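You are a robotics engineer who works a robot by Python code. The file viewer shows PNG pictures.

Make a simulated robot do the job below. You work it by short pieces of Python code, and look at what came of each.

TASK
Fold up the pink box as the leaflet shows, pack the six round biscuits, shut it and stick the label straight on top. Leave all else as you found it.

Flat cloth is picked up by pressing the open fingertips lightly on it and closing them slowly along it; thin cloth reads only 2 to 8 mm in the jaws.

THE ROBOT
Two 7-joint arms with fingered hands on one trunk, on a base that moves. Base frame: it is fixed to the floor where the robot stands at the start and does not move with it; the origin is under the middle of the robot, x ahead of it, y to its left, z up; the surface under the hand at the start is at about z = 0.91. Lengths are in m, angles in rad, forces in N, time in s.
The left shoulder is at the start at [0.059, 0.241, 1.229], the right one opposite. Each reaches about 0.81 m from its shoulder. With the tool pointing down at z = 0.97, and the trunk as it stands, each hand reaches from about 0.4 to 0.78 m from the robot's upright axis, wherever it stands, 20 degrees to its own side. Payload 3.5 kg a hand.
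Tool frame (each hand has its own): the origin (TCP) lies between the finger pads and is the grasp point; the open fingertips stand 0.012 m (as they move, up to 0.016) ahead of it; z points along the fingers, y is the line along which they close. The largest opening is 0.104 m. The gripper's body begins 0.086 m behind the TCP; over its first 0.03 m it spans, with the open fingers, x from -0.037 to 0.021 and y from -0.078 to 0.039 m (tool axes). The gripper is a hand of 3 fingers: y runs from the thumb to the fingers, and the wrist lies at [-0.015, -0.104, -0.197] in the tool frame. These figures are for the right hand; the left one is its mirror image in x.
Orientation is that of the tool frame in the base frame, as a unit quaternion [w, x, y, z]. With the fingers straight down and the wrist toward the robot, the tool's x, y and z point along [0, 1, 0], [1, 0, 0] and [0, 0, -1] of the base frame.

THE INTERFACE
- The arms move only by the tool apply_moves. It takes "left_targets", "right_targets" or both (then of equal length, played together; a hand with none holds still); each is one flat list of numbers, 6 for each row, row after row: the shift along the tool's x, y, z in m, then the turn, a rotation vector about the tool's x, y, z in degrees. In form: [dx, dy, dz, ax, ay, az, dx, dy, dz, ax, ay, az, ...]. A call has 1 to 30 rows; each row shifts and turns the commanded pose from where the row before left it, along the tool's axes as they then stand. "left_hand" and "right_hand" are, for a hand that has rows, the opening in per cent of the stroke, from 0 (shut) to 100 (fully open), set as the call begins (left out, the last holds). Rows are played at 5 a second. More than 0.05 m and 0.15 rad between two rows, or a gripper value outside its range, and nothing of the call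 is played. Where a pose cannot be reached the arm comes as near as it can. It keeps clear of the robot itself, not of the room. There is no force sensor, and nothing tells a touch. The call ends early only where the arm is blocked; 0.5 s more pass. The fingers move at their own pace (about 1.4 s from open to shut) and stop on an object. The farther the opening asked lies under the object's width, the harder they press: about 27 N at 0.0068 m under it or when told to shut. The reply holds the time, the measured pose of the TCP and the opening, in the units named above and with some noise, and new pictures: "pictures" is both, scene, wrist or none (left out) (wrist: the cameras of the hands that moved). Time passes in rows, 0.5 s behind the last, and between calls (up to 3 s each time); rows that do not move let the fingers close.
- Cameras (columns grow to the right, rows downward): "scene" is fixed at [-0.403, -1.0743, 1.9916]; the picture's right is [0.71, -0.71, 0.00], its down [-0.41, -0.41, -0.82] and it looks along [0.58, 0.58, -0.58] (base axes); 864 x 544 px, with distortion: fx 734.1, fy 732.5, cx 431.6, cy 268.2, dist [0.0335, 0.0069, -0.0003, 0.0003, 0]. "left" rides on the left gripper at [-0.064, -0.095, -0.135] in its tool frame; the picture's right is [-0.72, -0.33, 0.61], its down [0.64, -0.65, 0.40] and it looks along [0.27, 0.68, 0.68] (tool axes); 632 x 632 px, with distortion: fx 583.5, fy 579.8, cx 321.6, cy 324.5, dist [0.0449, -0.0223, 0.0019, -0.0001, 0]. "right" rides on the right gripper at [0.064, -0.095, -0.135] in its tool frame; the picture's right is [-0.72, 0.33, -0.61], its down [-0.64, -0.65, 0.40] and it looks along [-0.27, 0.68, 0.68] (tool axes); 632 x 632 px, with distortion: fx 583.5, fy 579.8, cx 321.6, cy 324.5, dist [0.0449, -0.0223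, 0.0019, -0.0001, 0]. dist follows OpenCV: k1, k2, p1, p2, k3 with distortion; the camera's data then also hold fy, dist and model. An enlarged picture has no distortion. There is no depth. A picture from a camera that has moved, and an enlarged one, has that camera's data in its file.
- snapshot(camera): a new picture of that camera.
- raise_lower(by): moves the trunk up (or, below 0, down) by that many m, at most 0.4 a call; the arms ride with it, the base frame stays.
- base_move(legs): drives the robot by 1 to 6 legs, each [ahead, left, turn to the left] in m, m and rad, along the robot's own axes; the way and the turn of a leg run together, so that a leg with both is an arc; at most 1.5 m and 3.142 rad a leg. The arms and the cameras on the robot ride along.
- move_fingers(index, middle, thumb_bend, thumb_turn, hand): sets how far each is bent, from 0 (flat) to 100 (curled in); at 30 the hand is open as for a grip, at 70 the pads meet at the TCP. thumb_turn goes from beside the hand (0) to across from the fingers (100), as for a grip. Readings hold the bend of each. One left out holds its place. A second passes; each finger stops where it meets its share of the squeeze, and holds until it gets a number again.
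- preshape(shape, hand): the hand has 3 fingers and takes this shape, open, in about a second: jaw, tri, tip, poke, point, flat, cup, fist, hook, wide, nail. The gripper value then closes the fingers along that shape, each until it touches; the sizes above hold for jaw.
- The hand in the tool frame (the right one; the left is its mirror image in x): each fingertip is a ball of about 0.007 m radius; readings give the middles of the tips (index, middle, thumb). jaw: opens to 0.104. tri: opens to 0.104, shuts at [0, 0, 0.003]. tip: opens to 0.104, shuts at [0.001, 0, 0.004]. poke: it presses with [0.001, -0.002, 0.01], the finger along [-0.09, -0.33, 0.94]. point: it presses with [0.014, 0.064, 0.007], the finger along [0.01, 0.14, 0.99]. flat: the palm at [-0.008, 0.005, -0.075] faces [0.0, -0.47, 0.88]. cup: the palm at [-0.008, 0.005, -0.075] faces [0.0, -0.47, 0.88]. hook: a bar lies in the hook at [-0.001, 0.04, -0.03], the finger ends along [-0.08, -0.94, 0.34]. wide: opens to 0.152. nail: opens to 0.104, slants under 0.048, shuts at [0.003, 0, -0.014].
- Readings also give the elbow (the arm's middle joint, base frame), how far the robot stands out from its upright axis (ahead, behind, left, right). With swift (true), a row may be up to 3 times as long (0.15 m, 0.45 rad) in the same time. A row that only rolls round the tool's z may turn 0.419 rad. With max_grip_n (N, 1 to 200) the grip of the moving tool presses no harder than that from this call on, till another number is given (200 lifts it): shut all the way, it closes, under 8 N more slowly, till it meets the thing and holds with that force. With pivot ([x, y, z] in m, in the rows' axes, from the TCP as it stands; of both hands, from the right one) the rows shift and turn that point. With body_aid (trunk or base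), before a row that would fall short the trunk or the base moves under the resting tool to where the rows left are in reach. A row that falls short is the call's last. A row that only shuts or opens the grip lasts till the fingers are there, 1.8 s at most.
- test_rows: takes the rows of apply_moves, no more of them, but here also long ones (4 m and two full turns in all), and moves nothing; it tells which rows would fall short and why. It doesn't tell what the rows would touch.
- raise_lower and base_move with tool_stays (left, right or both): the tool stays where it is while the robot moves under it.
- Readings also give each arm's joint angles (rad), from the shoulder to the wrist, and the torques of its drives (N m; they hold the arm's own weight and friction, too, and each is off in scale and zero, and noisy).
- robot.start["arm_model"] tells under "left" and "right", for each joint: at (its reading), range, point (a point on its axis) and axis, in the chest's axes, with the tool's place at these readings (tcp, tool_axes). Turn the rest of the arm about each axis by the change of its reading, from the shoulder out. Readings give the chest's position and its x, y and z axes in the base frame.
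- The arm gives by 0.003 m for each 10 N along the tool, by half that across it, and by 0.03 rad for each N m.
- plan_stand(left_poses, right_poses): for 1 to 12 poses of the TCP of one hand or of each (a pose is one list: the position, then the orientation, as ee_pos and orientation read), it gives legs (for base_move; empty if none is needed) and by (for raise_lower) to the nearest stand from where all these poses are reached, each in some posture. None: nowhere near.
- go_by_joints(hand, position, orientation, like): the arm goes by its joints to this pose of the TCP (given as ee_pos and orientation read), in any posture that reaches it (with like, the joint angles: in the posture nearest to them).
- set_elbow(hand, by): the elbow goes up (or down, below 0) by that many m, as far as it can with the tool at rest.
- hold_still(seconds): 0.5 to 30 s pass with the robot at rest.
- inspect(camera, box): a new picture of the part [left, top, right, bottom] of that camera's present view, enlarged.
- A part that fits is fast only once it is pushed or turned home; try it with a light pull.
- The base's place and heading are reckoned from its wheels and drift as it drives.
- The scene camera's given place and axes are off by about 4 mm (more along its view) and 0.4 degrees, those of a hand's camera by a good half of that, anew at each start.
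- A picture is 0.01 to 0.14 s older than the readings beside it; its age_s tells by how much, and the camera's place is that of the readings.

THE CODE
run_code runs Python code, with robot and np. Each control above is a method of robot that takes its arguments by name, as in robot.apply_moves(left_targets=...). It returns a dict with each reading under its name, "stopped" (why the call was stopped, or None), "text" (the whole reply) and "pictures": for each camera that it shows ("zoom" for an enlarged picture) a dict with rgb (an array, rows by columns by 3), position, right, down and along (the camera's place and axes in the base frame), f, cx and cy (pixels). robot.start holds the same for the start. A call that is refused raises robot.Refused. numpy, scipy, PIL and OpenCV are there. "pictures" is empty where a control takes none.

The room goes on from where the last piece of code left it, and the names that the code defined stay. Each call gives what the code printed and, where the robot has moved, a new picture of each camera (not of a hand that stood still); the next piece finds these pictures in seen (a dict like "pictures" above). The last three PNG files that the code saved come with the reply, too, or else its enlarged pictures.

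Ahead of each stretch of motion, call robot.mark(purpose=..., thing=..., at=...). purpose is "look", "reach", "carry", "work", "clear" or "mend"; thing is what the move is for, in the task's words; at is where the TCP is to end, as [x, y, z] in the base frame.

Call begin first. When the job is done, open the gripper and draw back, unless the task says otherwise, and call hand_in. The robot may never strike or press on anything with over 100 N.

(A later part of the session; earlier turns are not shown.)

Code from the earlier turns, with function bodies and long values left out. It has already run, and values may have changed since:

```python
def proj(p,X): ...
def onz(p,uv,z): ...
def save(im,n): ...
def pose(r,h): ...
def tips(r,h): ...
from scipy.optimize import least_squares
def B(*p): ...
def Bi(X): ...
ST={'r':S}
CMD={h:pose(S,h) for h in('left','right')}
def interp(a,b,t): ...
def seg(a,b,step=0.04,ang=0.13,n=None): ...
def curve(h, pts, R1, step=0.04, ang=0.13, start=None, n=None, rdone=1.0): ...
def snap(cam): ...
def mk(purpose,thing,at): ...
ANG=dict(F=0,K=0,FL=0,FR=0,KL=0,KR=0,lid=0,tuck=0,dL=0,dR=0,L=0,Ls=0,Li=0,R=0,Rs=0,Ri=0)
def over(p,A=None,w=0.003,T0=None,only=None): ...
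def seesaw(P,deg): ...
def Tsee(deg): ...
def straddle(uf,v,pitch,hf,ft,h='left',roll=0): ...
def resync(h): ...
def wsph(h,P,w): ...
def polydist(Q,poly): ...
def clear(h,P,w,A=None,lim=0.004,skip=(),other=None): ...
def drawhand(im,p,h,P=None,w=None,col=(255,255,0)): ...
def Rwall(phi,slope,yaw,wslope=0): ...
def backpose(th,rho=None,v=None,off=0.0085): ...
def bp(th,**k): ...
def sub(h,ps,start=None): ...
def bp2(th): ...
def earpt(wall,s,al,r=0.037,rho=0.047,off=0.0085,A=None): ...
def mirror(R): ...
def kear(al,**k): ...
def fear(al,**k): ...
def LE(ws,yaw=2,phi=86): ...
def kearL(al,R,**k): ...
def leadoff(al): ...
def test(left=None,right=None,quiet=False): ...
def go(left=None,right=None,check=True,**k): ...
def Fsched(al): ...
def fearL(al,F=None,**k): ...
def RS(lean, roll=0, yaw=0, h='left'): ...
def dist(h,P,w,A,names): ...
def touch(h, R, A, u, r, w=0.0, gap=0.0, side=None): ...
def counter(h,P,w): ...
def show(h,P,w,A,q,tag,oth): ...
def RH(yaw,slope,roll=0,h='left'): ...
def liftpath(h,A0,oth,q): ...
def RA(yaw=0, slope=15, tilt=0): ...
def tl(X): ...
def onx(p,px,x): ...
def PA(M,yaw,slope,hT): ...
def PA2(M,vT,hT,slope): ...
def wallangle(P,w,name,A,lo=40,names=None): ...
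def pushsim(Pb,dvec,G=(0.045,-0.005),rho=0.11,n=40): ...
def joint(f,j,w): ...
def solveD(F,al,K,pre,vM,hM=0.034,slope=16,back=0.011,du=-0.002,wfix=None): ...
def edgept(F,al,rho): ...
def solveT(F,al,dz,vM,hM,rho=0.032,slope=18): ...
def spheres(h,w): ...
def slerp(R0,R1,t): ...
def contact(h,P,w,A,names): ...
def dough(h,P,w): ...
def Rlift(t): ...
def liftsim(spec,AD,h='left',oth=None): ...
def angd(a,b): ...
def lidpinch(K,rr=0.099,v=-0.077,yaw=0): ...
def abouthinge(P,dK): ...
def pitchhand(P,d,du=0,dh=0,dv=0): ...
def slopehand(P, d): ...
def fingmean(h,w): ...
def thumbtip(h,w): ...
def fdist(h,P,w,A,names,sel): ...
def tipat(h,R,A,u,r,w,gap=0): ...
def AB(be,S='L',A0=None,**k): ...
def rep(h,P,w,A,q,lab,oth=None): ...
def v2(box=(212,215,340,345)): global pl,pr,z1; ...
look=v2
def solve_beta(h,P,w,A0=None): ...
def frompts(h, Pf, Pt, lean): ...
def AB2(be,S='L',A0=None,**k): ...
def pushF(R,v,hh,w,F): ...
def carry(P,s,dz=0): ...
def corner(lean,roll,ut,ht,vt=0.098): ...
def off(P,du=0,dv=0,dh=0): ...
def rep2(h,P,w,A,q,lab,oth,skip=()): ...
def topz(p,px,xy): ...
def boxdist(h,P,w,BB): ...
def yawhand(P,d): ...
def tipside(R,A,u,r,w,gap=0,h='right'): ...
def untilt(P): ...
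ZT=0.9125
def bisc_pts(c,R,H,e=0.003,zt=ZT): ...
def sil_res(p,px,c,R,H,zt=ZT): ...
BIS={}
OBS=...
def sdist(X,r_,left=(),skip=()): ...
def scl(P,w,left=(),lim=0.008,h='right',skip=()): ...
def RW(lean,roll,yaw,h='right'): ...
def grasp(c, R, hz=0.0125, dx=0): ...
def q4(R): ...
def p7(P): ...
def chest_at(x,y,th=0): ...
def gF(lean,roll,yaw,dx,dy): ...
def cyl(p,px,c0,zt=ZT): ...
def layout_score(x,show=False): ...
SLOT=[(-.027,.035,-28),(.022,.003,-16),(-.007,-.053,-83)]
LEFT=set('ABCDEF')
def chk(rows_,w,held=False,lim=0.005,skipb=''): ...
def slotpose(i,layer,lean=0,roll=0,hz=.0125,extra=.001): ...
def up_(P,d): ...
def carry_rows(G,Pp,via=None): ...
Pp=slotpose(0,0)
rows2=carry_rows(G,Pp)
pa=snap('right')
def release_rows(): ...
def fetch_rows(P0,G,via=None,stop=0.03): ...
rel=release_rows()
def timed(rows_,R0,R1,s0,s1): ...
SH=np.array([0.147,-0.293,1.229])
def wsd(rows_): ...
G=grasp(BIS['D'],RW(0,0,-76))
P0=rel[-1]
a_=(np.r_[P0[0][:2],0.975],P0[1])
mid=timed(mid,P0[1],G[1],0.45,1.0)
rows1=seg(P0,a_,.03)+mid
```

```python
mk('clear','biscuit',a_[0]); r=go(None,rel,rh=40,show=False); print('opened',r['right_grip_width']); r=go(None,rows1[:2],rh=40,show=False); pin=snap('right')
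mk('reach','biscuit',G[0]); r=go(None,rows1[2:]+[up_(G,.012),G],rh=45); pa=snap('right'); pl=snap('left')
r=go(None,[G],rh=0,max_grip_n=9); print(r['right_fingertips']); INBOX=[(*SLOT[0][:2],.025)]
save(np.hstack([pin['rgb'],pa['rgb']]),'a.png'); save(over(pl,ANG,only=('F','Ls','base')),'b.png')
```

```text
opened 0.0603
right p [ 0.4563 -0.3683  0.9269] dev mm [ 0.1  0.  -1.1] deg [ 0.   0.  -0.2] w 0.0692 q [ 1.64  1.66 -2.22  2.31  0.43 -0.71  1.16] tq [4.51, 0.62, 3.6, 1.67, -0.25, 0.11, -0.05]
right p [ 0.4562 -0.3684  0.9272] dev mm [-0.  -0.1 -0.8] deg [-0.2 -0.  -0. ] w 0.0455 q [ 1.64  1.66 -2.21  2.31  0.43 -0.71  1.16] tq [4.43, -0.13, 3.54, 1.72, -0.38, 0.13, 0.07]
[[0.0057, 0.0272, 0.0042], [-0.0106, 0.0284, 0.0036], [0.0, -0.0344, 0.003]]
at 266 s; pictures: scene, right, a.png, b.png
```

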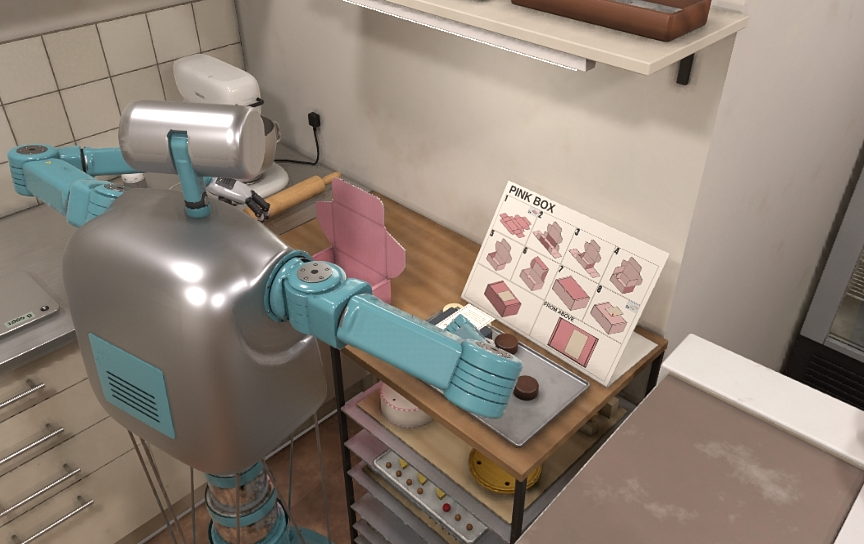

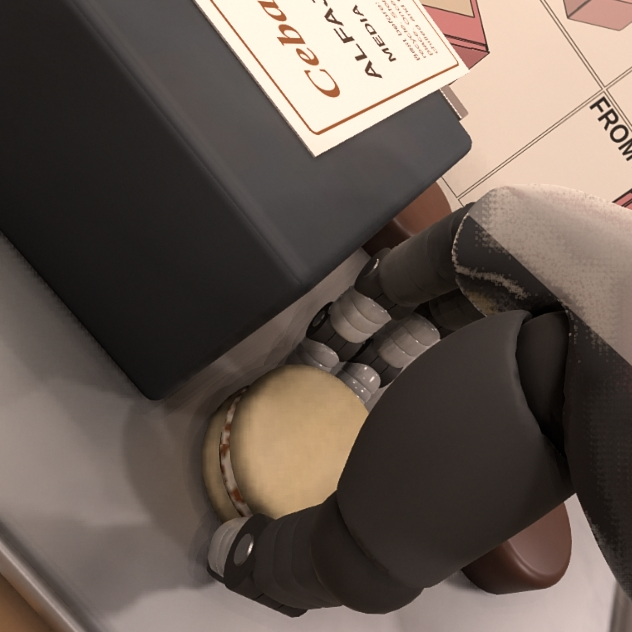

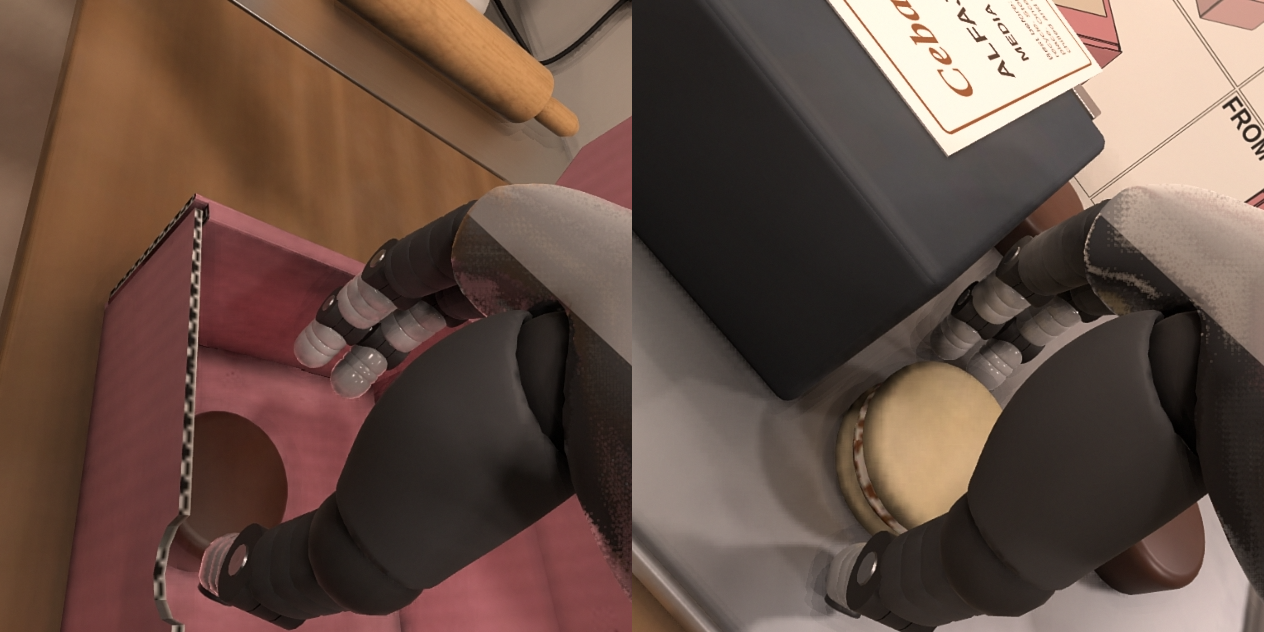

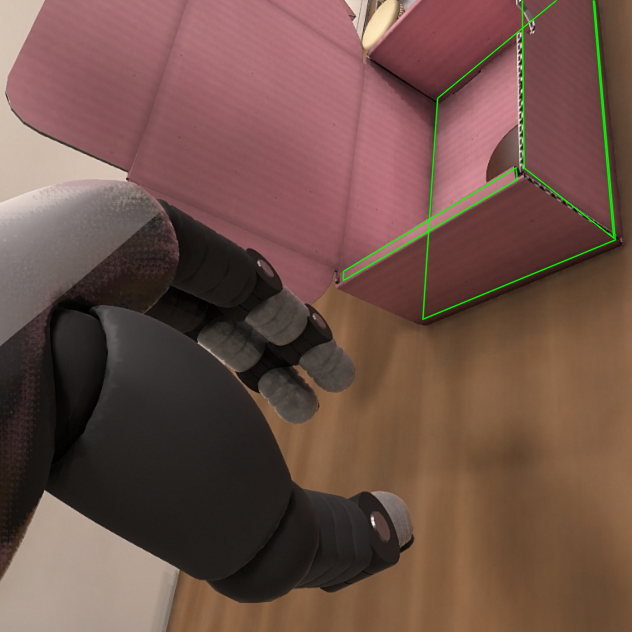

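```python
def inhand():
    T=np.array(ST['r']['right_fingertips'])[:,:2]; A_=2*(T[1:]-T[0]); b_=(T[1:]**2).sum(1)-(T[0]**2).sum()
    s_=least_squares(lambda c:np.linalg.norm(T-c,axis=1)-.0315,[0,0]); return np.r_[s_.x,.003]
def slotpose(i,layer,G,lean=0,roll=0,extra=-.0003):
    u,v,ya=SLOT[i]; R=RS(lean,roll,ya,'right'); cin=inhand(); Pm=pose(ST['r'],'right'); hz=(Pm[0]+Pm[1]@cin)[2]-ZT; print('in hand',np.round(cin,4),'hz %.4f'%hz)
    return (B(u,v,.003+layer*.022+hz+extra)-R@cin,R)
def carry2(G,Pp,via,s0,s1,lift=(.008,.03)):
    pre=[up_(G,d) for d in lift]; top=(np.r_[Pp[0][:2],1.012],Pp[1])
    mid=timed(curve('right',via+[np.r_[Pp[0][:2]+[0,-.003],1.075],top[0]],Pp[1],0.046,start=pre[-1],ang=.14),G[1],Pp[1],s0,s1)
    return pre+mid+seg(top,up_(Pp,.012),.03)+[up_(Pp,.004),Pp]
Pp=slotpose(0,1,G); rows2=carry2(G,Pp,[np.array([.475,-.40,1.11]),np.array([.51,-.30,1.04]),np.array([.43,-.10,1.06])],0.0,0.6)
print(len(rows2),wsd(rows2)); bad=chk(rows2,.05,True,skipb='D'); t=test(None,rows2)
```

```text
in hand [-0.0042 -0.0028  0.003 ] hz 0.0117
19 [0.26, 0.25, 0.26, 0.27, 0.27, 0.26, 0.26, 0.26, 0.27, 0.28, 0.29, 0.31, 0.33, 0.35, 0.37, 0.38, 0.38, 0.38, 0.38]
19 every row is in reach
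at 266 s; pictures: scene
```

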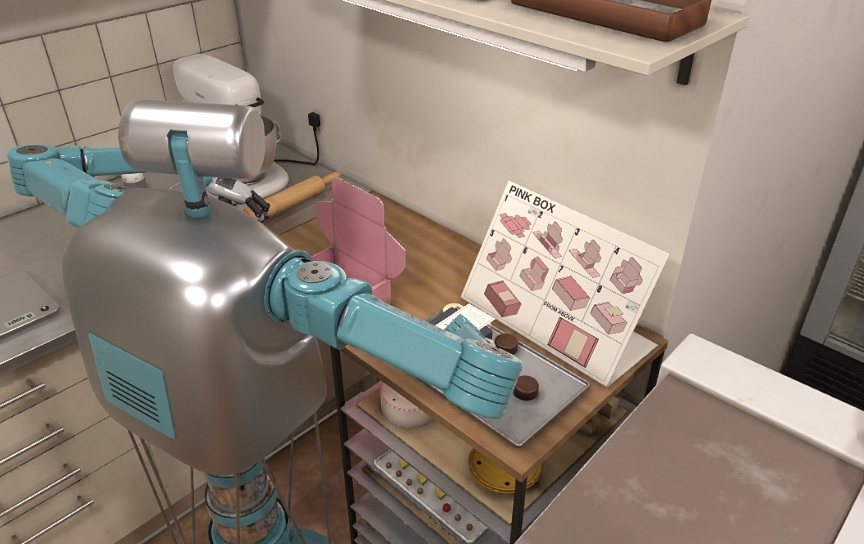

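```python
c,e=cyl(pin,[(218,411),(288,490),(262,428),(283,460),(280,525),(175,566)],B(-.027,.035,0),0.9127); print(np.round(Bi(np.r_[c,.91]),4),e)
cb=Bi(np.r_[c,.91]); 
if np.hypot(cb[0]+.027,cb[1]-.035)<.005: SLOT[0]=((cb[0]-.027)/2,(cb[1]+.035)/2,-28)
Pp=slotpose(0,1,G); rows2=carry2(G,Pp,[np.array([.475,-.40,1.11]),np.array([.51,-.30,1.04]),np.array([.43,-.10,1.06])],0.0,0.6)
mk('carry','biscuit',Pp[0]); r=go(None,rows2,rh=0); LEFT.discard('D'); pl=snap('left'); save(pl['rgb'],'a.png')
G=grasp(BIS['B'],RW(0,0,-22)); P0=CMD['right']; rel=[P0]*3; a_=(np.r_[P0[0][:2],0.985],P0[1])
mid=curve('right',[np.r_[P0[0][:2],1.07],np.array([.43,-.10,1.05]),np.array([.50,-.32,1.04]),np.r_[G[0][:2],1.07],up_(G,.03)[0]],G[1],0.046,start=a_)
rows1=seg(P0,a_,.035)+mid+[up_(G,.012),G]; print(len(rows1),wsd(rows1)); INBOX=[(*SLOT[0][:2],.047)]
chk(rows1[2:],.068,lim=.008,skipb='B'); t=test(None,rel+rows1)
```

```text
[-0.0277  0.0337  0.0003] [ 0.9  0.1 -0.4 -0.5  0.8  0. ]
in hand [-0.0042 -0.0028  0.003 ] hz 0.0117
right p [0.4112 0.0991 0.9505] dev mm [-1.7  0.3  1.4] deg [ 0.2 -0.5  0.3] w 0.0425 q [ 1.43  0.2  -1.79  1.81  0.74 -0.96  1.01] tq [14.66, -1.24, 4.71, 1.26, -0.33, 0.05, 0.09]
18 [0.38, 0.38, 0.36, 0.33, 0.31, 0.29, 0.28, 0.28, 0.29, 0.3, 0.31, 0.34, 0.36, 0.39, 0.42, 0.43, 0.44, 0.44]
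21 every row is in reach
at 271 s; pictures: scene, right, a.png
```

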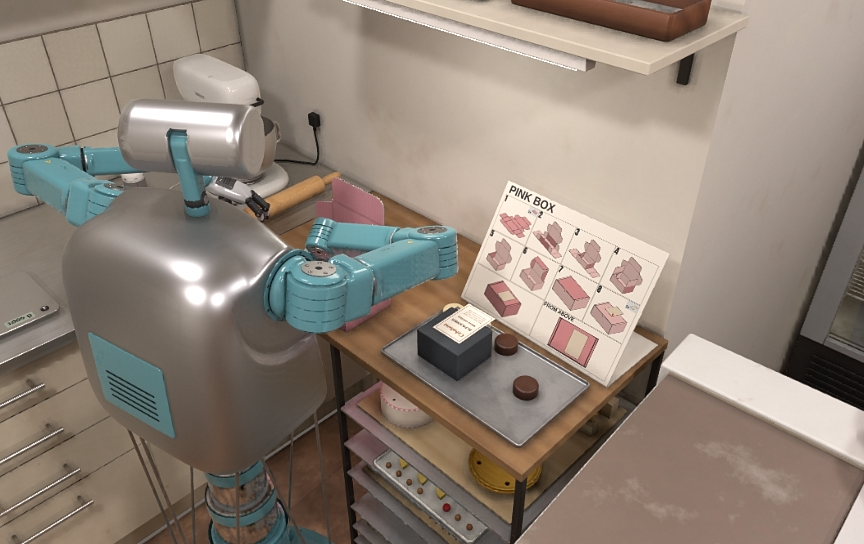

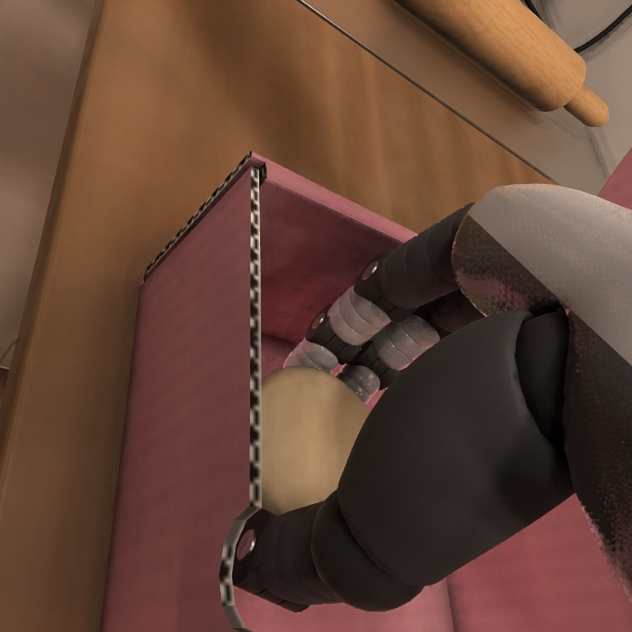

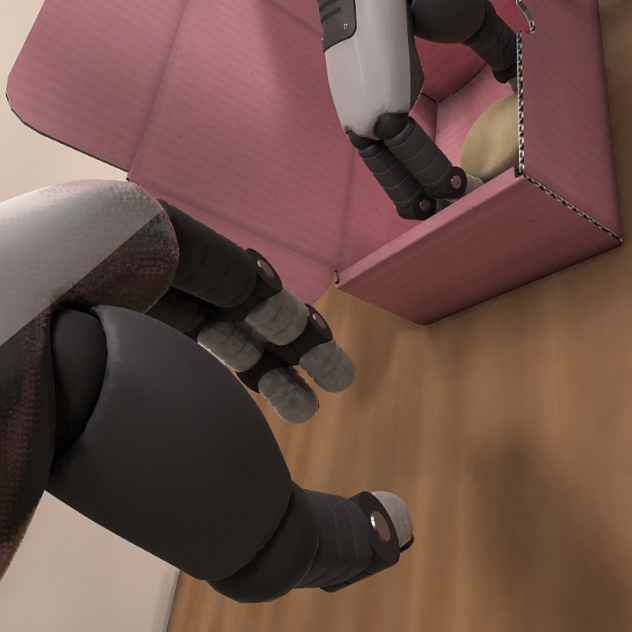

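```python
pr=snap('right'); c,e=cyl(pr,[(263,377),(300,366),(340,379),(365,407),(280,369)],B(-.027,.035,0),0.9347); cb=Bi(np.r_[c,.91]); print(np.round(cb,4),e)
c,e=cyl(pl,[(461,158),(472,122),(495,101),(515,95),(466,175)],B(-.027,.035,0),0.9347); print(np.round(Bi(np.r_[c,.91]),4),e)
Pm=pose(ST['r'],'right'); print('tool',np.round((B(*cb[:2],.037)-Pm[0])@Pm[1],4))
```

```text
[-0.0276  0.037   0.0003] [-0.6  0.6 -0.6  0.1  0.3]
[-0.0291  0.0341  0.0003] [ 1.2 -1.8 -0.3  1.8  0.8]
tool [-0.0044 -0.0001  0.0038]
at 271 s; pictures: none, as the robot has not moved
```

```python
def go_fetch(rows1,G,nrise=2,opening=45):
    global pin,pa
    P0=CMD['right']; mk('clear','biscuit',rows1[nrise-1][0]); r=go(None,[P0]*3,rh=40,show=False); print('opened',r['right_grip_width']); r=go(None,rows1[:nrise],rh=40,show=False); pin=snap('right')
    mk('reach','biscuit',G[0]); r=go(None,rows1[nrise:],rh=opening); pa=snap('right')
def grip(G):
    r=go(None,[G],rh=0,max_grip_n=9); print(r['right_fingertips']); return r
go_fetch(rows1,G); grip(G); pl=snap('left'); save(np.hstack([pin['rgb'],pa['rgb']]),'a.png'); save(pl['rgb'],'b.png')
Pp=slotpose(1,0,G); rows2=carry2(G,Pp,[np.r_[G[0][:2],1.10],np.array([.50,-.32,1.05]),np.array([.44,-.10,1.06])],0.1,0.8)
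print(len(rows2),wsd(rows2)); bad=chk(rows2,.05,True,skipb='B'); t=test(None,rows2)
```

```text
opened 0.0617
right p [ 0.5116 -0.4516  0.9298] dev mm [ 0.3 -0.6  1.8] deg [-0.1 -0.6  0.2] w 0.0696 q [ 1.4   1.52 -1.83  1.54  2.32 -0.8  -1.42] tq [8.15, 4.19, 4.44, 0.4, 0.31, -0.04, 0.11]
right p [ 0.5117 -0.4516  0.9303] dev mm [ 0.4 -0.6  2.3] deg [-0.1 -0.6  0.2] w 0.0433 q [ 1.4   1.52 -1.83  1.54  2.32 -0.8  -1.42] tq [7.68, 3.98, 4.21, 0.0, 0.4, -0.11, 0.03]
[[0.0055, 0.0269, 0.0042], [-0.011, 0.0261, 0.004], [0.0008, -0.0337, 0.003]]
in hand [-0.0016 -0.0033  0.003 ] hz 0.0148
20 [0.44, 0.43, 0.42, 0.4, 0.38, 0.35, 0.33, 0.32, 0.31, 0.31, 0.32, 0.33, 0.35, 0.38, 0.4, 0.4, 0.4, 0.41, 0.41, 0.41]
20 every row is in reach
at 278 s; pictures: scene, right, a.png, b.png
```

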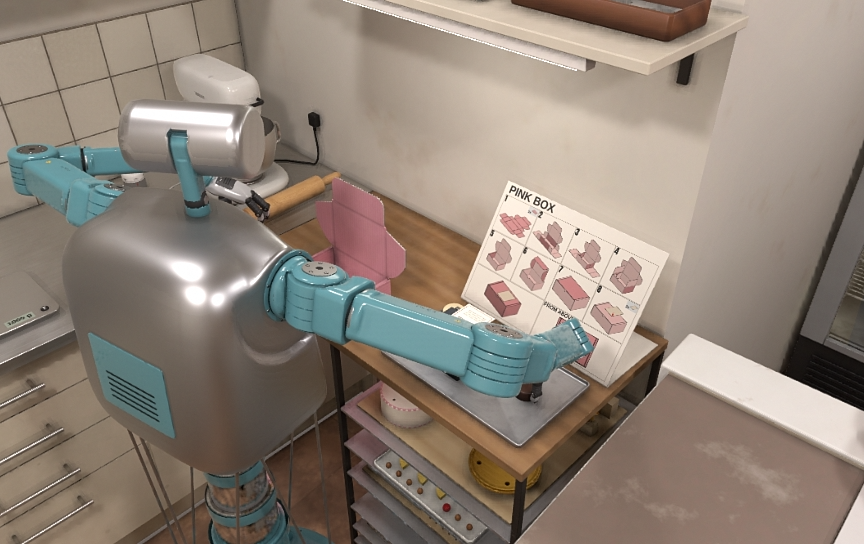

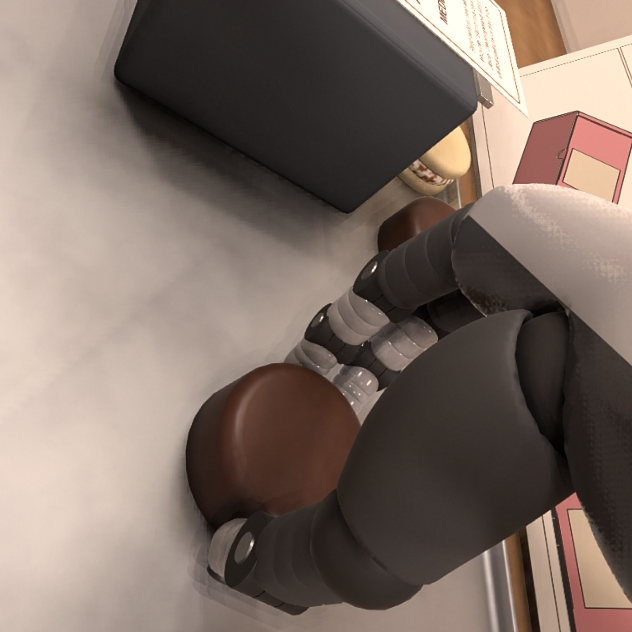

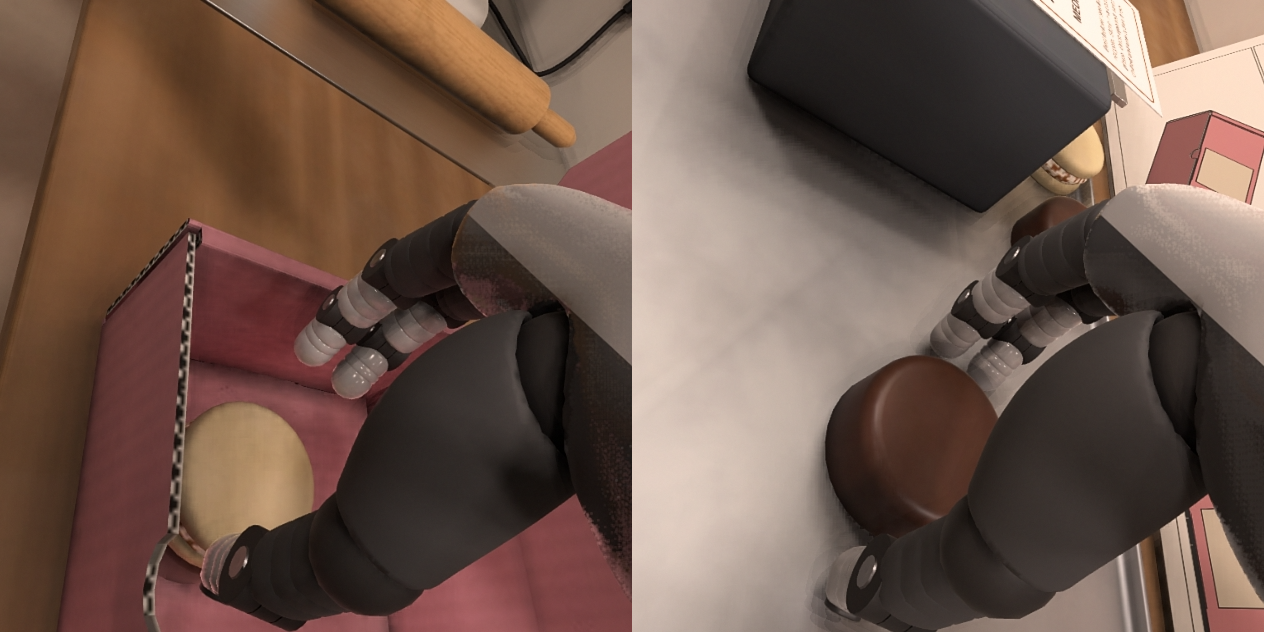

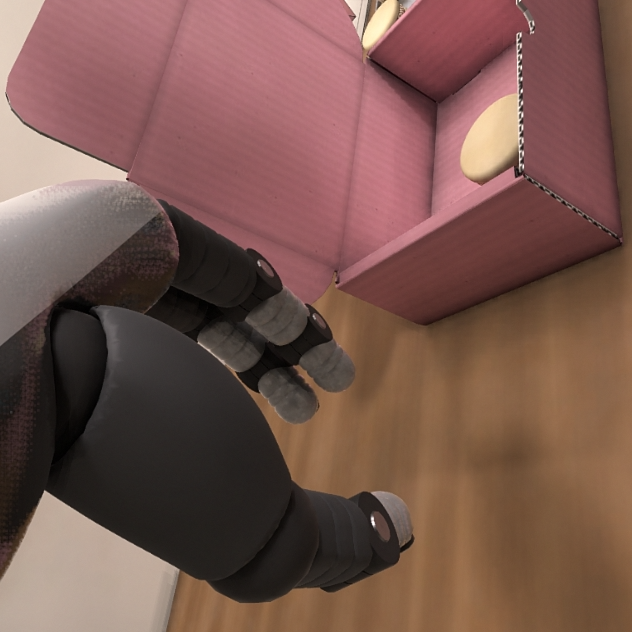

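```python
c,e=cyl(pin,[(240,402),(313,490),(200,418),(290,428),(182,460),(305,515)],B(-.027,.035,0),0.9347); cb=Bi(np.r_[c,.91]); print(np.round(cb,4),e,'gap to slot 2',np.hypot(cb[0]-.022,cb[1]-.003)-.052)
mk('carry','biscuit',Pp[0]); r=go(None,rows2,rh=0); LEFT.discard('B'); pl=snap('left'); save(pl['rgb'],'a.png'); print(r['right_elbow'])
pr=snap('right')
G=grasp(BIS['E'],RW(0,0,-20)); P0=CMD['right']; a_=(np.r_[P0[0][:2],0.98],P0[1])
mid=curve('right',[np.r_[P0[0][:2],1.07],np.array([.44,-.06,1.05]),np.array([.42,-.25,1.04]),np.array([.57,-.20,1.06]),np.r_[G[0][:2],1.04],up_(G,.04)[0]],G[1],0.046,start=a_)
rows1=seg(P0,a_,.035)+mid+[up_(G,.015),G]; print(len(rows1),wsd(rows1)); INBOX=[(*SLOT[0][:2],.047),(*SLOT[1][:2],.025)]
chk(rows1[2:],.068,lim=.012,skipb='E'); t=test(None,rows1)
```

```text
[-0.024   0.0346  0.0003] [-2.8  5.  -3.2  3.1 16.6  9.3] gap to slot 2 0.003769838862200482
right p [0.4644 0.068  0.9313] dev mm [0.2 1.  1.1] deg [-0.  -0.3  0.4] w 0.0418 q [ 1.37  0.33 -1.73  1.66  1.02 -0.75  0.43] tq [16.0, -1.12, 4.86, 1.46, -0.15, 0.29, 0.11]
[0.4277, -0.3079, 1.1929]
14 [0.4, 0.4, 0.39, 0.36, 0.33, 0.32, 0.31, 0.32, 0.35, 0.38, 0.41, 0.42, 0.43, 0.43]
4 [0.465, -0.111, 1.048] dR/mPIP 11 
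5 [0.482, -0.15, 1.048] dR/mPIP -0 
8 [0.582, -0.185, 1.009]  label/ttip 12
9 [0.588, -0.181, 0.968]  plate/tIP 8; label/tIP -2
10 [0.588, -0.181, 0.943]  plate/tMP 8; label/tMP 2; rimfar/mtip 9; rimL/mtip 9
11 [0.588, -0.181, 0.928]  plate/tbulge 6; label/tMP 3; rimfar/mtip -5; rimL/mtip -6; bF/ttip 9
14 every row is in reach
at 283 s; pictures: scene, right, a.png
```

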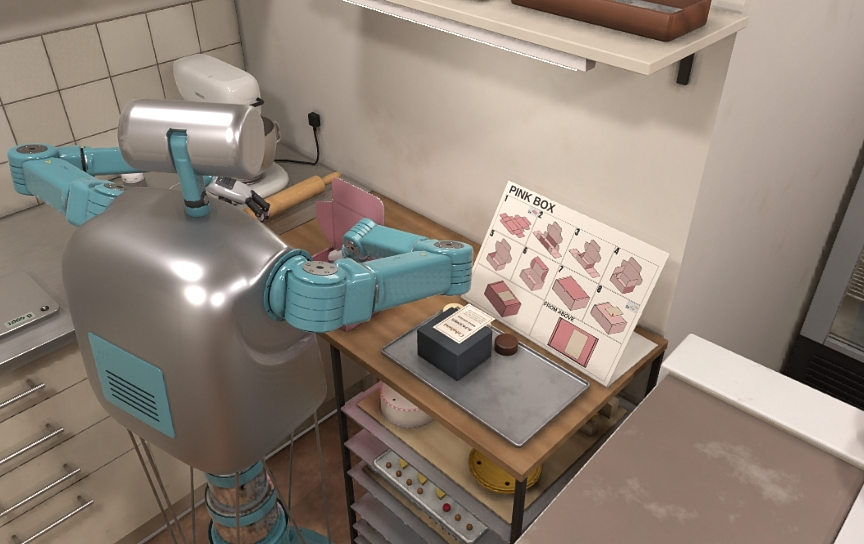

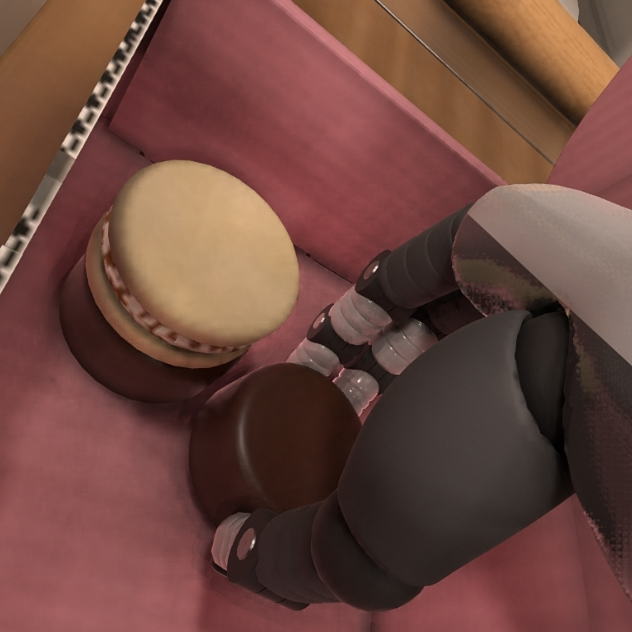

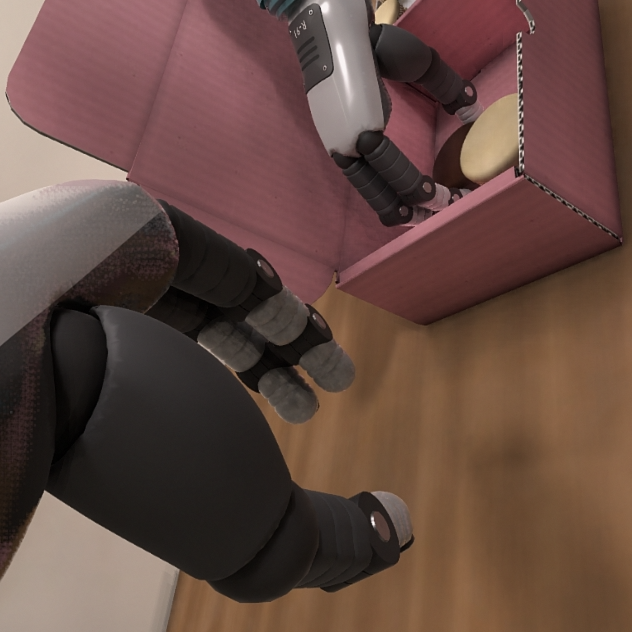

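```python
for k in('rimfar','rimL','rimF','rimR'): OBS[k][1,2]=0.9205
OBS['rimfar'][:,0]=[0.613,0.621]; OBS['rimL'][:,1]=[-0.153,-0.145]
res=[]
for yaw in range(-10,41,5):
    for dx in(0,.002,.004):
        for dy in(0,.002,.004):
            R=RW(0,0,yaw); P=grasp(BIS['E'],R,0.0165,dx); P=(P[0]+dy*R[:,1]*[1,1,0],R)
            n,X,r_=wsph('right',P,.066); o=sdist(X,r_,'F',skip=('rimfar','rimL')); res.append((round(min(v.min() for v in o.values())*1000,1),yaw,dx,dy,scl(P,.066,'F',.012)[1]))
res.sort(key=lambda x:-x[0]); [print(x) for x in res[:8]]; [print(x) for x in res if x[1]==15 and x[2]==0]
R=RW(0,0,15); G=grasp(BIS['E'],R,0.0165,.001); G=(G[0]+.002*R[:,1]*[1,1,0],R)
mid=curve('right',[np.r_[P0[0][:2],1.07],np.array([.43,-.04,1.05]),np.array([.39,-.28,1.04]),np.array([.57,-.25,1.06]),np.r_[G[0][:2]+[.003,.006],1.06],up_(G,.045)[0]],G[1],0.046,start=a_)
rows1=seg(P0,a_,.035)+mid; print(len(rows1),wsd(rows1)); chk(rows1[2:],.066,lim=.015,skipb='E'); t=test(None,rows1+[G])
```

```text
(np.float64(23.9), 40, 0.004, 0.004, 'rimfar/ttip 2; rimL/itip 1')
(np.float64(23.7), 40, 0.004, 0, 'rimfar/ttip 2; rimL/mtip 1')
(np.float64(23.7), 40, 0.004, 0.002, 'rimfar/ttip 2; rimL/itip 1')
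(np.float64(22.6), 40, 0.002, 0.004, 'rimfar/ttip 2; rimL/itip 1')
(np.float64(22.4), 40, 0.002, 0.002, 'rimfar/ttip 2; rimL/itip 1')
(np.float64(22.3), 40, 0.002, 0, 'rimfar/ttip 2; rimL/mtip 1')
(np.float64(21.7), 35, 0.004, 0.004, 'rimfar/ttip 2; rimL/itip 1')
(np.float64(21.3), 40, 0, 0.004, 'rimfar/ttip 2; rimL/itip 1')
(np.float64(10.4), 15, 0, 0.004, 'label/tMP 10; rimfar/ttip 11; rimL/itip 2; bF/ttip 11')
(np.float64(9.2), 15, 0, 0.002, 'label/tMP 9; rimfar/ttip 10; rimL/itip 1; bF/ttip 10')
(np.float64(8.0), 15, 0, 0, 'label/tMP 8; rimfar/ttip 10; rimL/itip 1; bF/ttip 8')
12 [0.4, 0.4, 0.39, 0.36, 0.34, 0.33, 0.33, 0.35, 0.38, 0.43, 0.47, 0.49]
9 [0.589, -0.18, 0.977]  label/tIP 13
13 every row is in reach
at 283 s; pictures: scene
```

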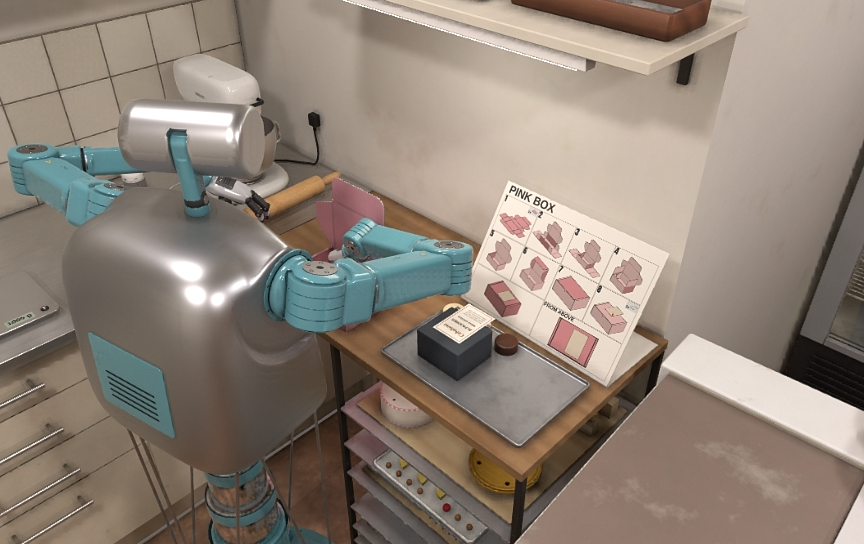

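```python
go_fetch(rows1,G,opening=44); save(pin['rgb'],'a.png')
```

```text
opened 0.0607
right p [ 0.5874 -0.1794  0.9787] dev mm [-1.4  0.6  1.7] deg [ 0.3 -0.2  0.1] w 0.0668 q [ 1.41  0.77 -1.52  1.26  2.08 -1.17 -1.31] tq [17.5, 1.18, 4.36, 0.43, 0.43, -0.04, 0.06]
at 288 s; pictures: scene, right, a.png
```

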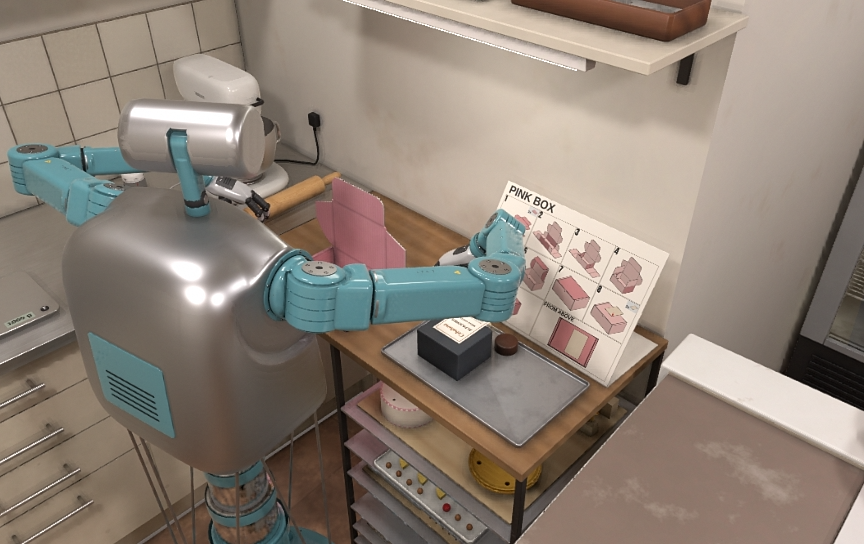

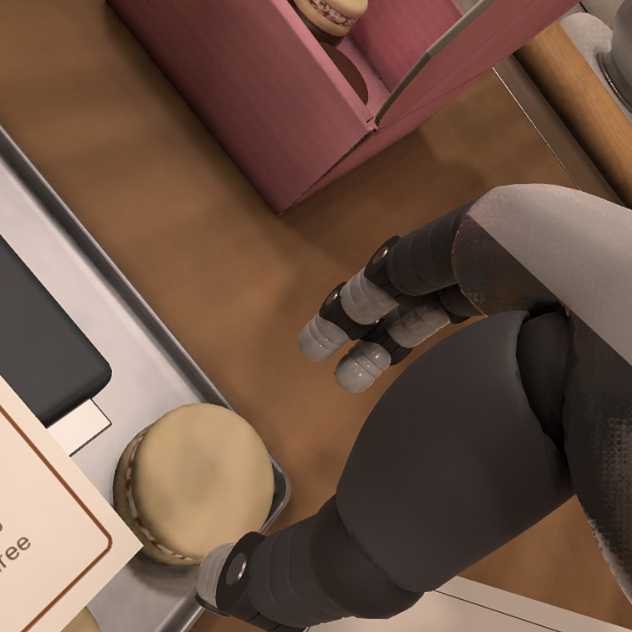

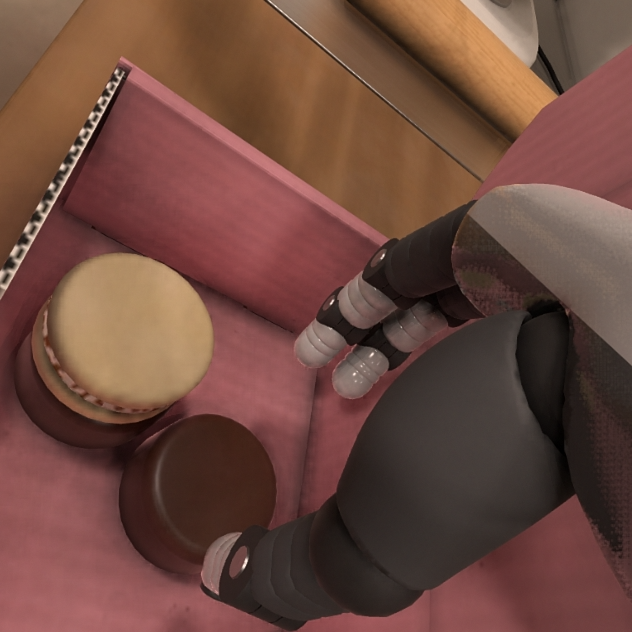

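```python
import inspect as _i
import time
pa=snap('right')
im=pa['rgb']
from PIL import Image
Image.fromarray(im).save('a.png')
print(cyl(pa,[(113,490),(203,404),(274,480),(178,565)],BIS['E']))
print(chk([up_(G,.015),G],0.067,skipb='E'))
Pp=slotpose(1,1,G); print(Pp)
```

```text
(array([ 0.5852, -0.1835]), array([-1.4, -1.1, -2.2, -0.8]))
1 [0.589, -0.18, 0.932]  rimL/itip 1
[(1, [0.589, -0.18, 0.932], '', 'rimL/itip 1')]
in hand [-0.0016  0.003   0.003 ] hz 0.0632
(array([0.4625, 0.0609, 1.0006]), array([[-0.9633,  0.2684,  0.    ],
       [ 0.2684,  0.9633,  0.    ],
       [ 0.    ,  0.    , -1.    ]]))
at 288 s; pictures: a.png
```

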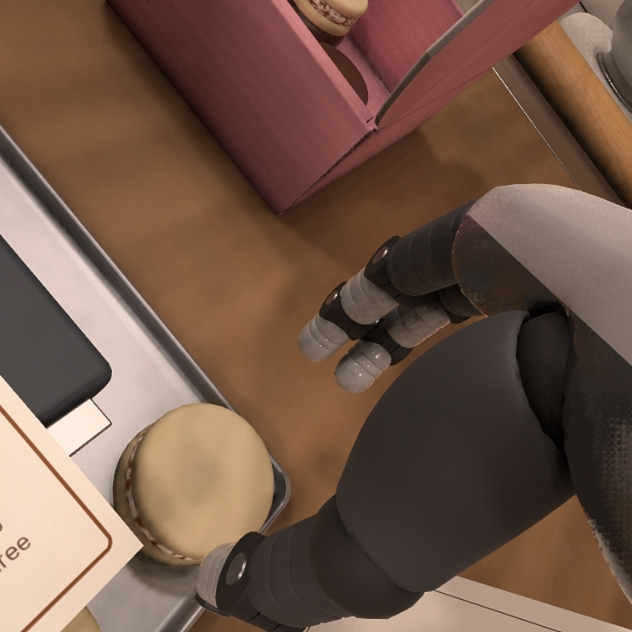

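```python
from PIL import ImageDraw
I=Image.fromarray(pa['rgb']).crop((60,360,360,632)).resize((900,816),Image.LANCZOS); d=ImageDraw.Draw(I)
for c,col in [((0.5852,-0.1835),(0,255,0)),((0.5895,-0.1816),(0,0,255))]:
    for z,r in [(ZT+0.004,0.0255),(ZT+0.011,0.026),(ZT+0.018,0.0255)]:
        P=[proj(pa,np.array([c[0]+r*np.cos(t),c[1]+r*np.sin(t),z])) for t in np.linspace(0,2*np.pi,60)]
        d.line([((p[0]-60)*3,(p[1]-360)*3) for p in np.array(P).reshape(-1,2)],fill=col,width=1)
I.save('a.png')
print(pose('right'))
print(tips('right'))
```

```text
Traceback (most recent call last):
  File "code224", line 8, in <module>
    print(pose('right'))
          ~~~~^^^^^^^^^
TypeError: pose() missing 1 required positional argument: 'h'
at 288 s; pictures: a.png
```

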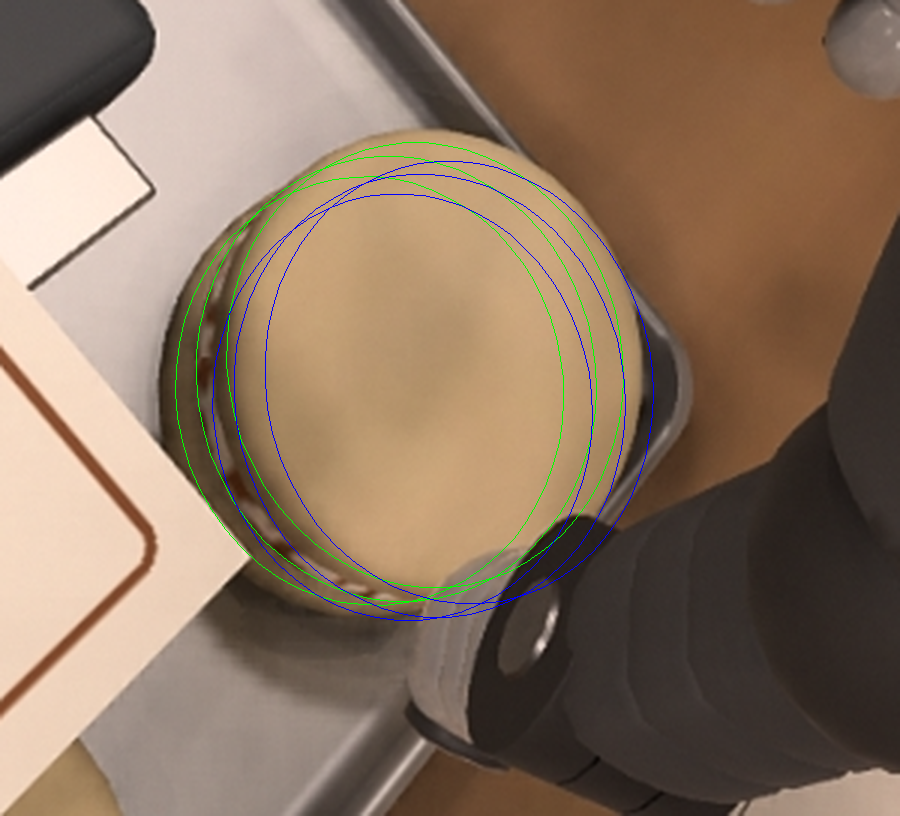

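```python
BIS['E'][:2]=(0.5860,-0.1830)
G=grasp(BIS['E'],RW(0,0,15),0.0165); print(G[0])
print(chk([up_(G,.03),up_(G,.015),G],0.067,skipb='E',lim=0.008))
print('label corner',onz(pa,(143,547),0.987),'rim',onz(pa,(289,485),0.9205))
print(OBS)
print(tips(ST['r'],'right') if True else '')
```

```text
[ 0.5848 -0.1833  0.932 ]
0 [0.585, -0.183, 0.962]  label/tIP 6
1 [0.585, -0.183, 0.947]  label/tMP 6
2 [0.585, -0.183, 0.932]  label/tMP 5; rimL/itip 1; bF/ttip 6
[(0, [0.585, -0.183, 0.962], '', 'label/tIP 6'), (1, [0.585, -0.183, 0.947], '', 'label/tMP 6'), (2, [0.585, -0.183, 0.932], '', 'label/tMP 5; rimL/itip 1; bF/ttip 6')]
label corner [ 0.5752 -0.2375  0.987 ] rim [ 0.6135 -0.1517  0.9205]
{'disp': array([[ 0.438 , -0.3315,  0.9   ],
       [ 0.546 , -0.2125,  0.987 ]]), 'plate': array([[ 0.543 , -0.3255,  0.975 ],
       [ 0.556 , -0.2175,  0.988 ]]), 'label': array([[ 0.464 , -0.3095,  0.984 ],
       [ 0.581 , -0.231 ,  0.989 ]]), 'rimfar': array([[ 0.613 , -0.5385,  0.9   ],
       [ 0.621 , -0.1485,  0.9205]]), 'rimL': array([[ 0.383 , -0.153 ,  0.9   ],
       [ 0.621 , -0.145 ,  0.9205]]), 'rimF': array([[ 0.38  , -0.5385,  0.9   ],
       [ 0.391 , -0.1485,  0.9205]]), 'rimR': array([[ 0.383 , -0.5445,  0.9   ],
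       [ 0.621 , -0.5335,  0.9205]])}
[[ 0.5715 -0.142   0.9748]
 [ 0.5871 -0.1377  0.9754]
 [ 0.5984 -0.2192  0.9753]]
at 288 s; pictures: none, as the robot has not moved
```

```python
mk('reach','round biscuit',G[0])
r=go(right=[up_(G,.022),up_(G,.007),G],rh=44)
r=grip(G)
print(r['text'][:600] if r else None)
```

```text
right p [ 0.5848 -0.1828  0.9329] dev mm [-0.   0.5  0.9] deg [0.2 0.  0.2] w 0.0668 q [ 1.34  0.75 -1.56  1.21  2.09 -1.1  -1.39] tq [17.51, 2.68, 4.41, 0.77, 0.41, -0.1, 0.06]
right p [ 0.5849 -0.1833  0.9334] dev mm [0.1 0.  1.4] deg [0.2 0.  0.1] w 0.0455 q [ 1.34  0.75 -1.56  1.21  2.09 -1.1  -1.39] tq [16.59, 1.7, 4.3, 0.8, 0.47, -0.06, 0.0]
[[0.0064, 0.0309, 0.0039], [-0.0118, 0.0291, 0.0034], [0.0003, -0.0296, 0.0031]]
clock: 290.5
left_ee_pos: [0.379, 0.2975, 1.0592]
left_orientation: [0.045, 0.944, 0.292, 0.149]
left_grip_width: 0.0376
left_shape: jaw
left_bend: [56.0, 56.0, 55.0, 100.0]
left_fingertips: [[-0.0051, 0.0254, 0.0041], [0.0107, 0.0246, 0.0041], [0.0001, -0.026, 0.0033]]
left_joint angles: [1.18, 1.532, -1.265, 2.143, 1.864, -0.658, -0.874]
left_joint torques: [6.78, 3.65, 5.71, 1.13, 0.2, 0.58, 0.12]
left_elbow: [0.0115, 0.4722, 1.2674]
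right_ee_pos: [0.5849, -0.1833, 0.9334]
right_orientation: [0.0, -0.131, 0.991, 0.002]
right_grip_width: 0.0455
right_shape: wide
right_bend: [52.0, 53.0, 52.0
at 290 s; pictures: scene, right
```

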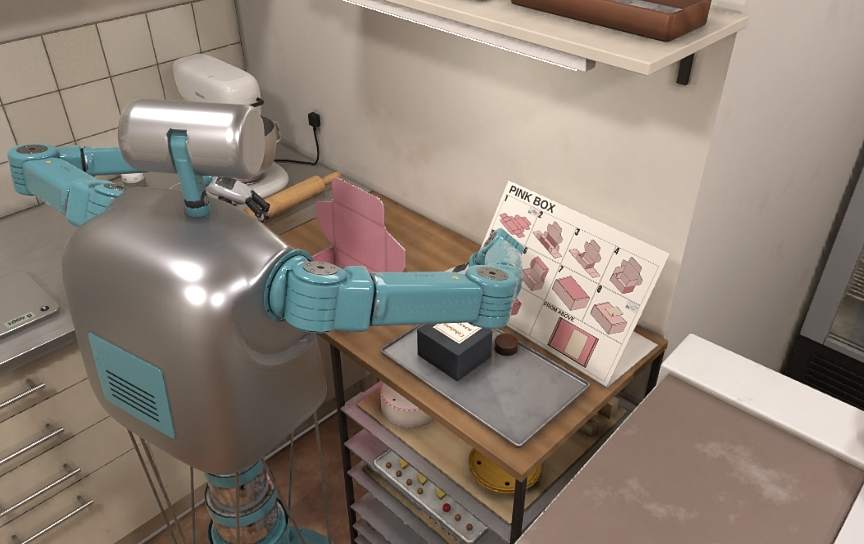

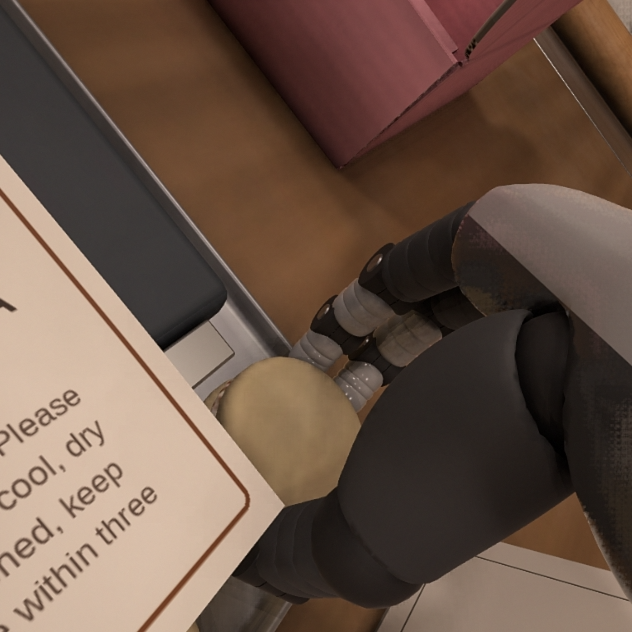

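```python
Pp=slotpose(1,1,G)
rows=carry2(G,Pp,[(.575,-.185,1.025),(.47,-.17,1.05),(.435,-.06,1.055)],0.15,0.8)
for r_ in rows: print(np.round(r_[0],3))
print(chk(rows,0.0455,held=True,skipb='E',lim=0.008))
print(wsd(rows)); test(right=rows)
```

```text
in hand [0.0013 0.0007 0.003 ] hz 0.0179
[ 0.585 -0.183  0.94 ]
[ 0.585 -0.183  0.962]
[ 0.563 -0.179  1.   ]
[ 0.53  -0.162  1.023]
[ 0.5   -0.132  1.038]
[ 0.478 -0.095  1.048]
[ 0.465 -0.052  1.053]
[ 0.46  -0.008  1.053]
[0.462 0.036 1.044]
[0.466 0.062 1.012]
[0.466 0.062 0.99 ]
[0.466 0.062 0.967]
[0.466 0.062 0.959]
[0.466 0.062 0.955]
0 [0.585, -0.183, 0.94]  label/tMP 7 HELD:rimfar 4 HELD:rimL 6
1 [0.585, -0.183, 0.962]  label/tIP 8
4 [0.5, -0.132, 1.038] dR/mPIP -5 
[(0, [0.585, -0.183, 0.94], '', 'label/tMP 7 HELD:rimfar 4 HELD:rimL 6'), (1, [0.585, -0.183, 0.962], '', 'label/tIP 8'), (4, [0.5, -0.132, 1.038], 'dR/mPIP -5', '')]
[0.49, 0.48, 0.46, 0.42, 0.38, 0.36, 0.35, 0.35, 0.38, 0.4, 0.4, 0.4, 0.4, 0.4]
Traceback (most recent call last):
  File "code227", line 5, in <module>
    print(wsd(rows)); test(right=rows)
                      ~~~~^^^^^^^^^^^^
  File "code67", line 3, in test
    for h in P: a[h+'_targets']=rows(CMD[h],(P[h]+[P[h][-1]]*(n-len(P[h])))[::-1][::k][::-1])
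                                ~~~~^^^^^^^^^^^^^^^^^^^^^^^^^^^^^^^^^^^^^^^^^^^^^^^^^^^^^^^^^
TypeError: 'list' object is not callable
at 290 s; pictures: none, as the robot has not moved
```

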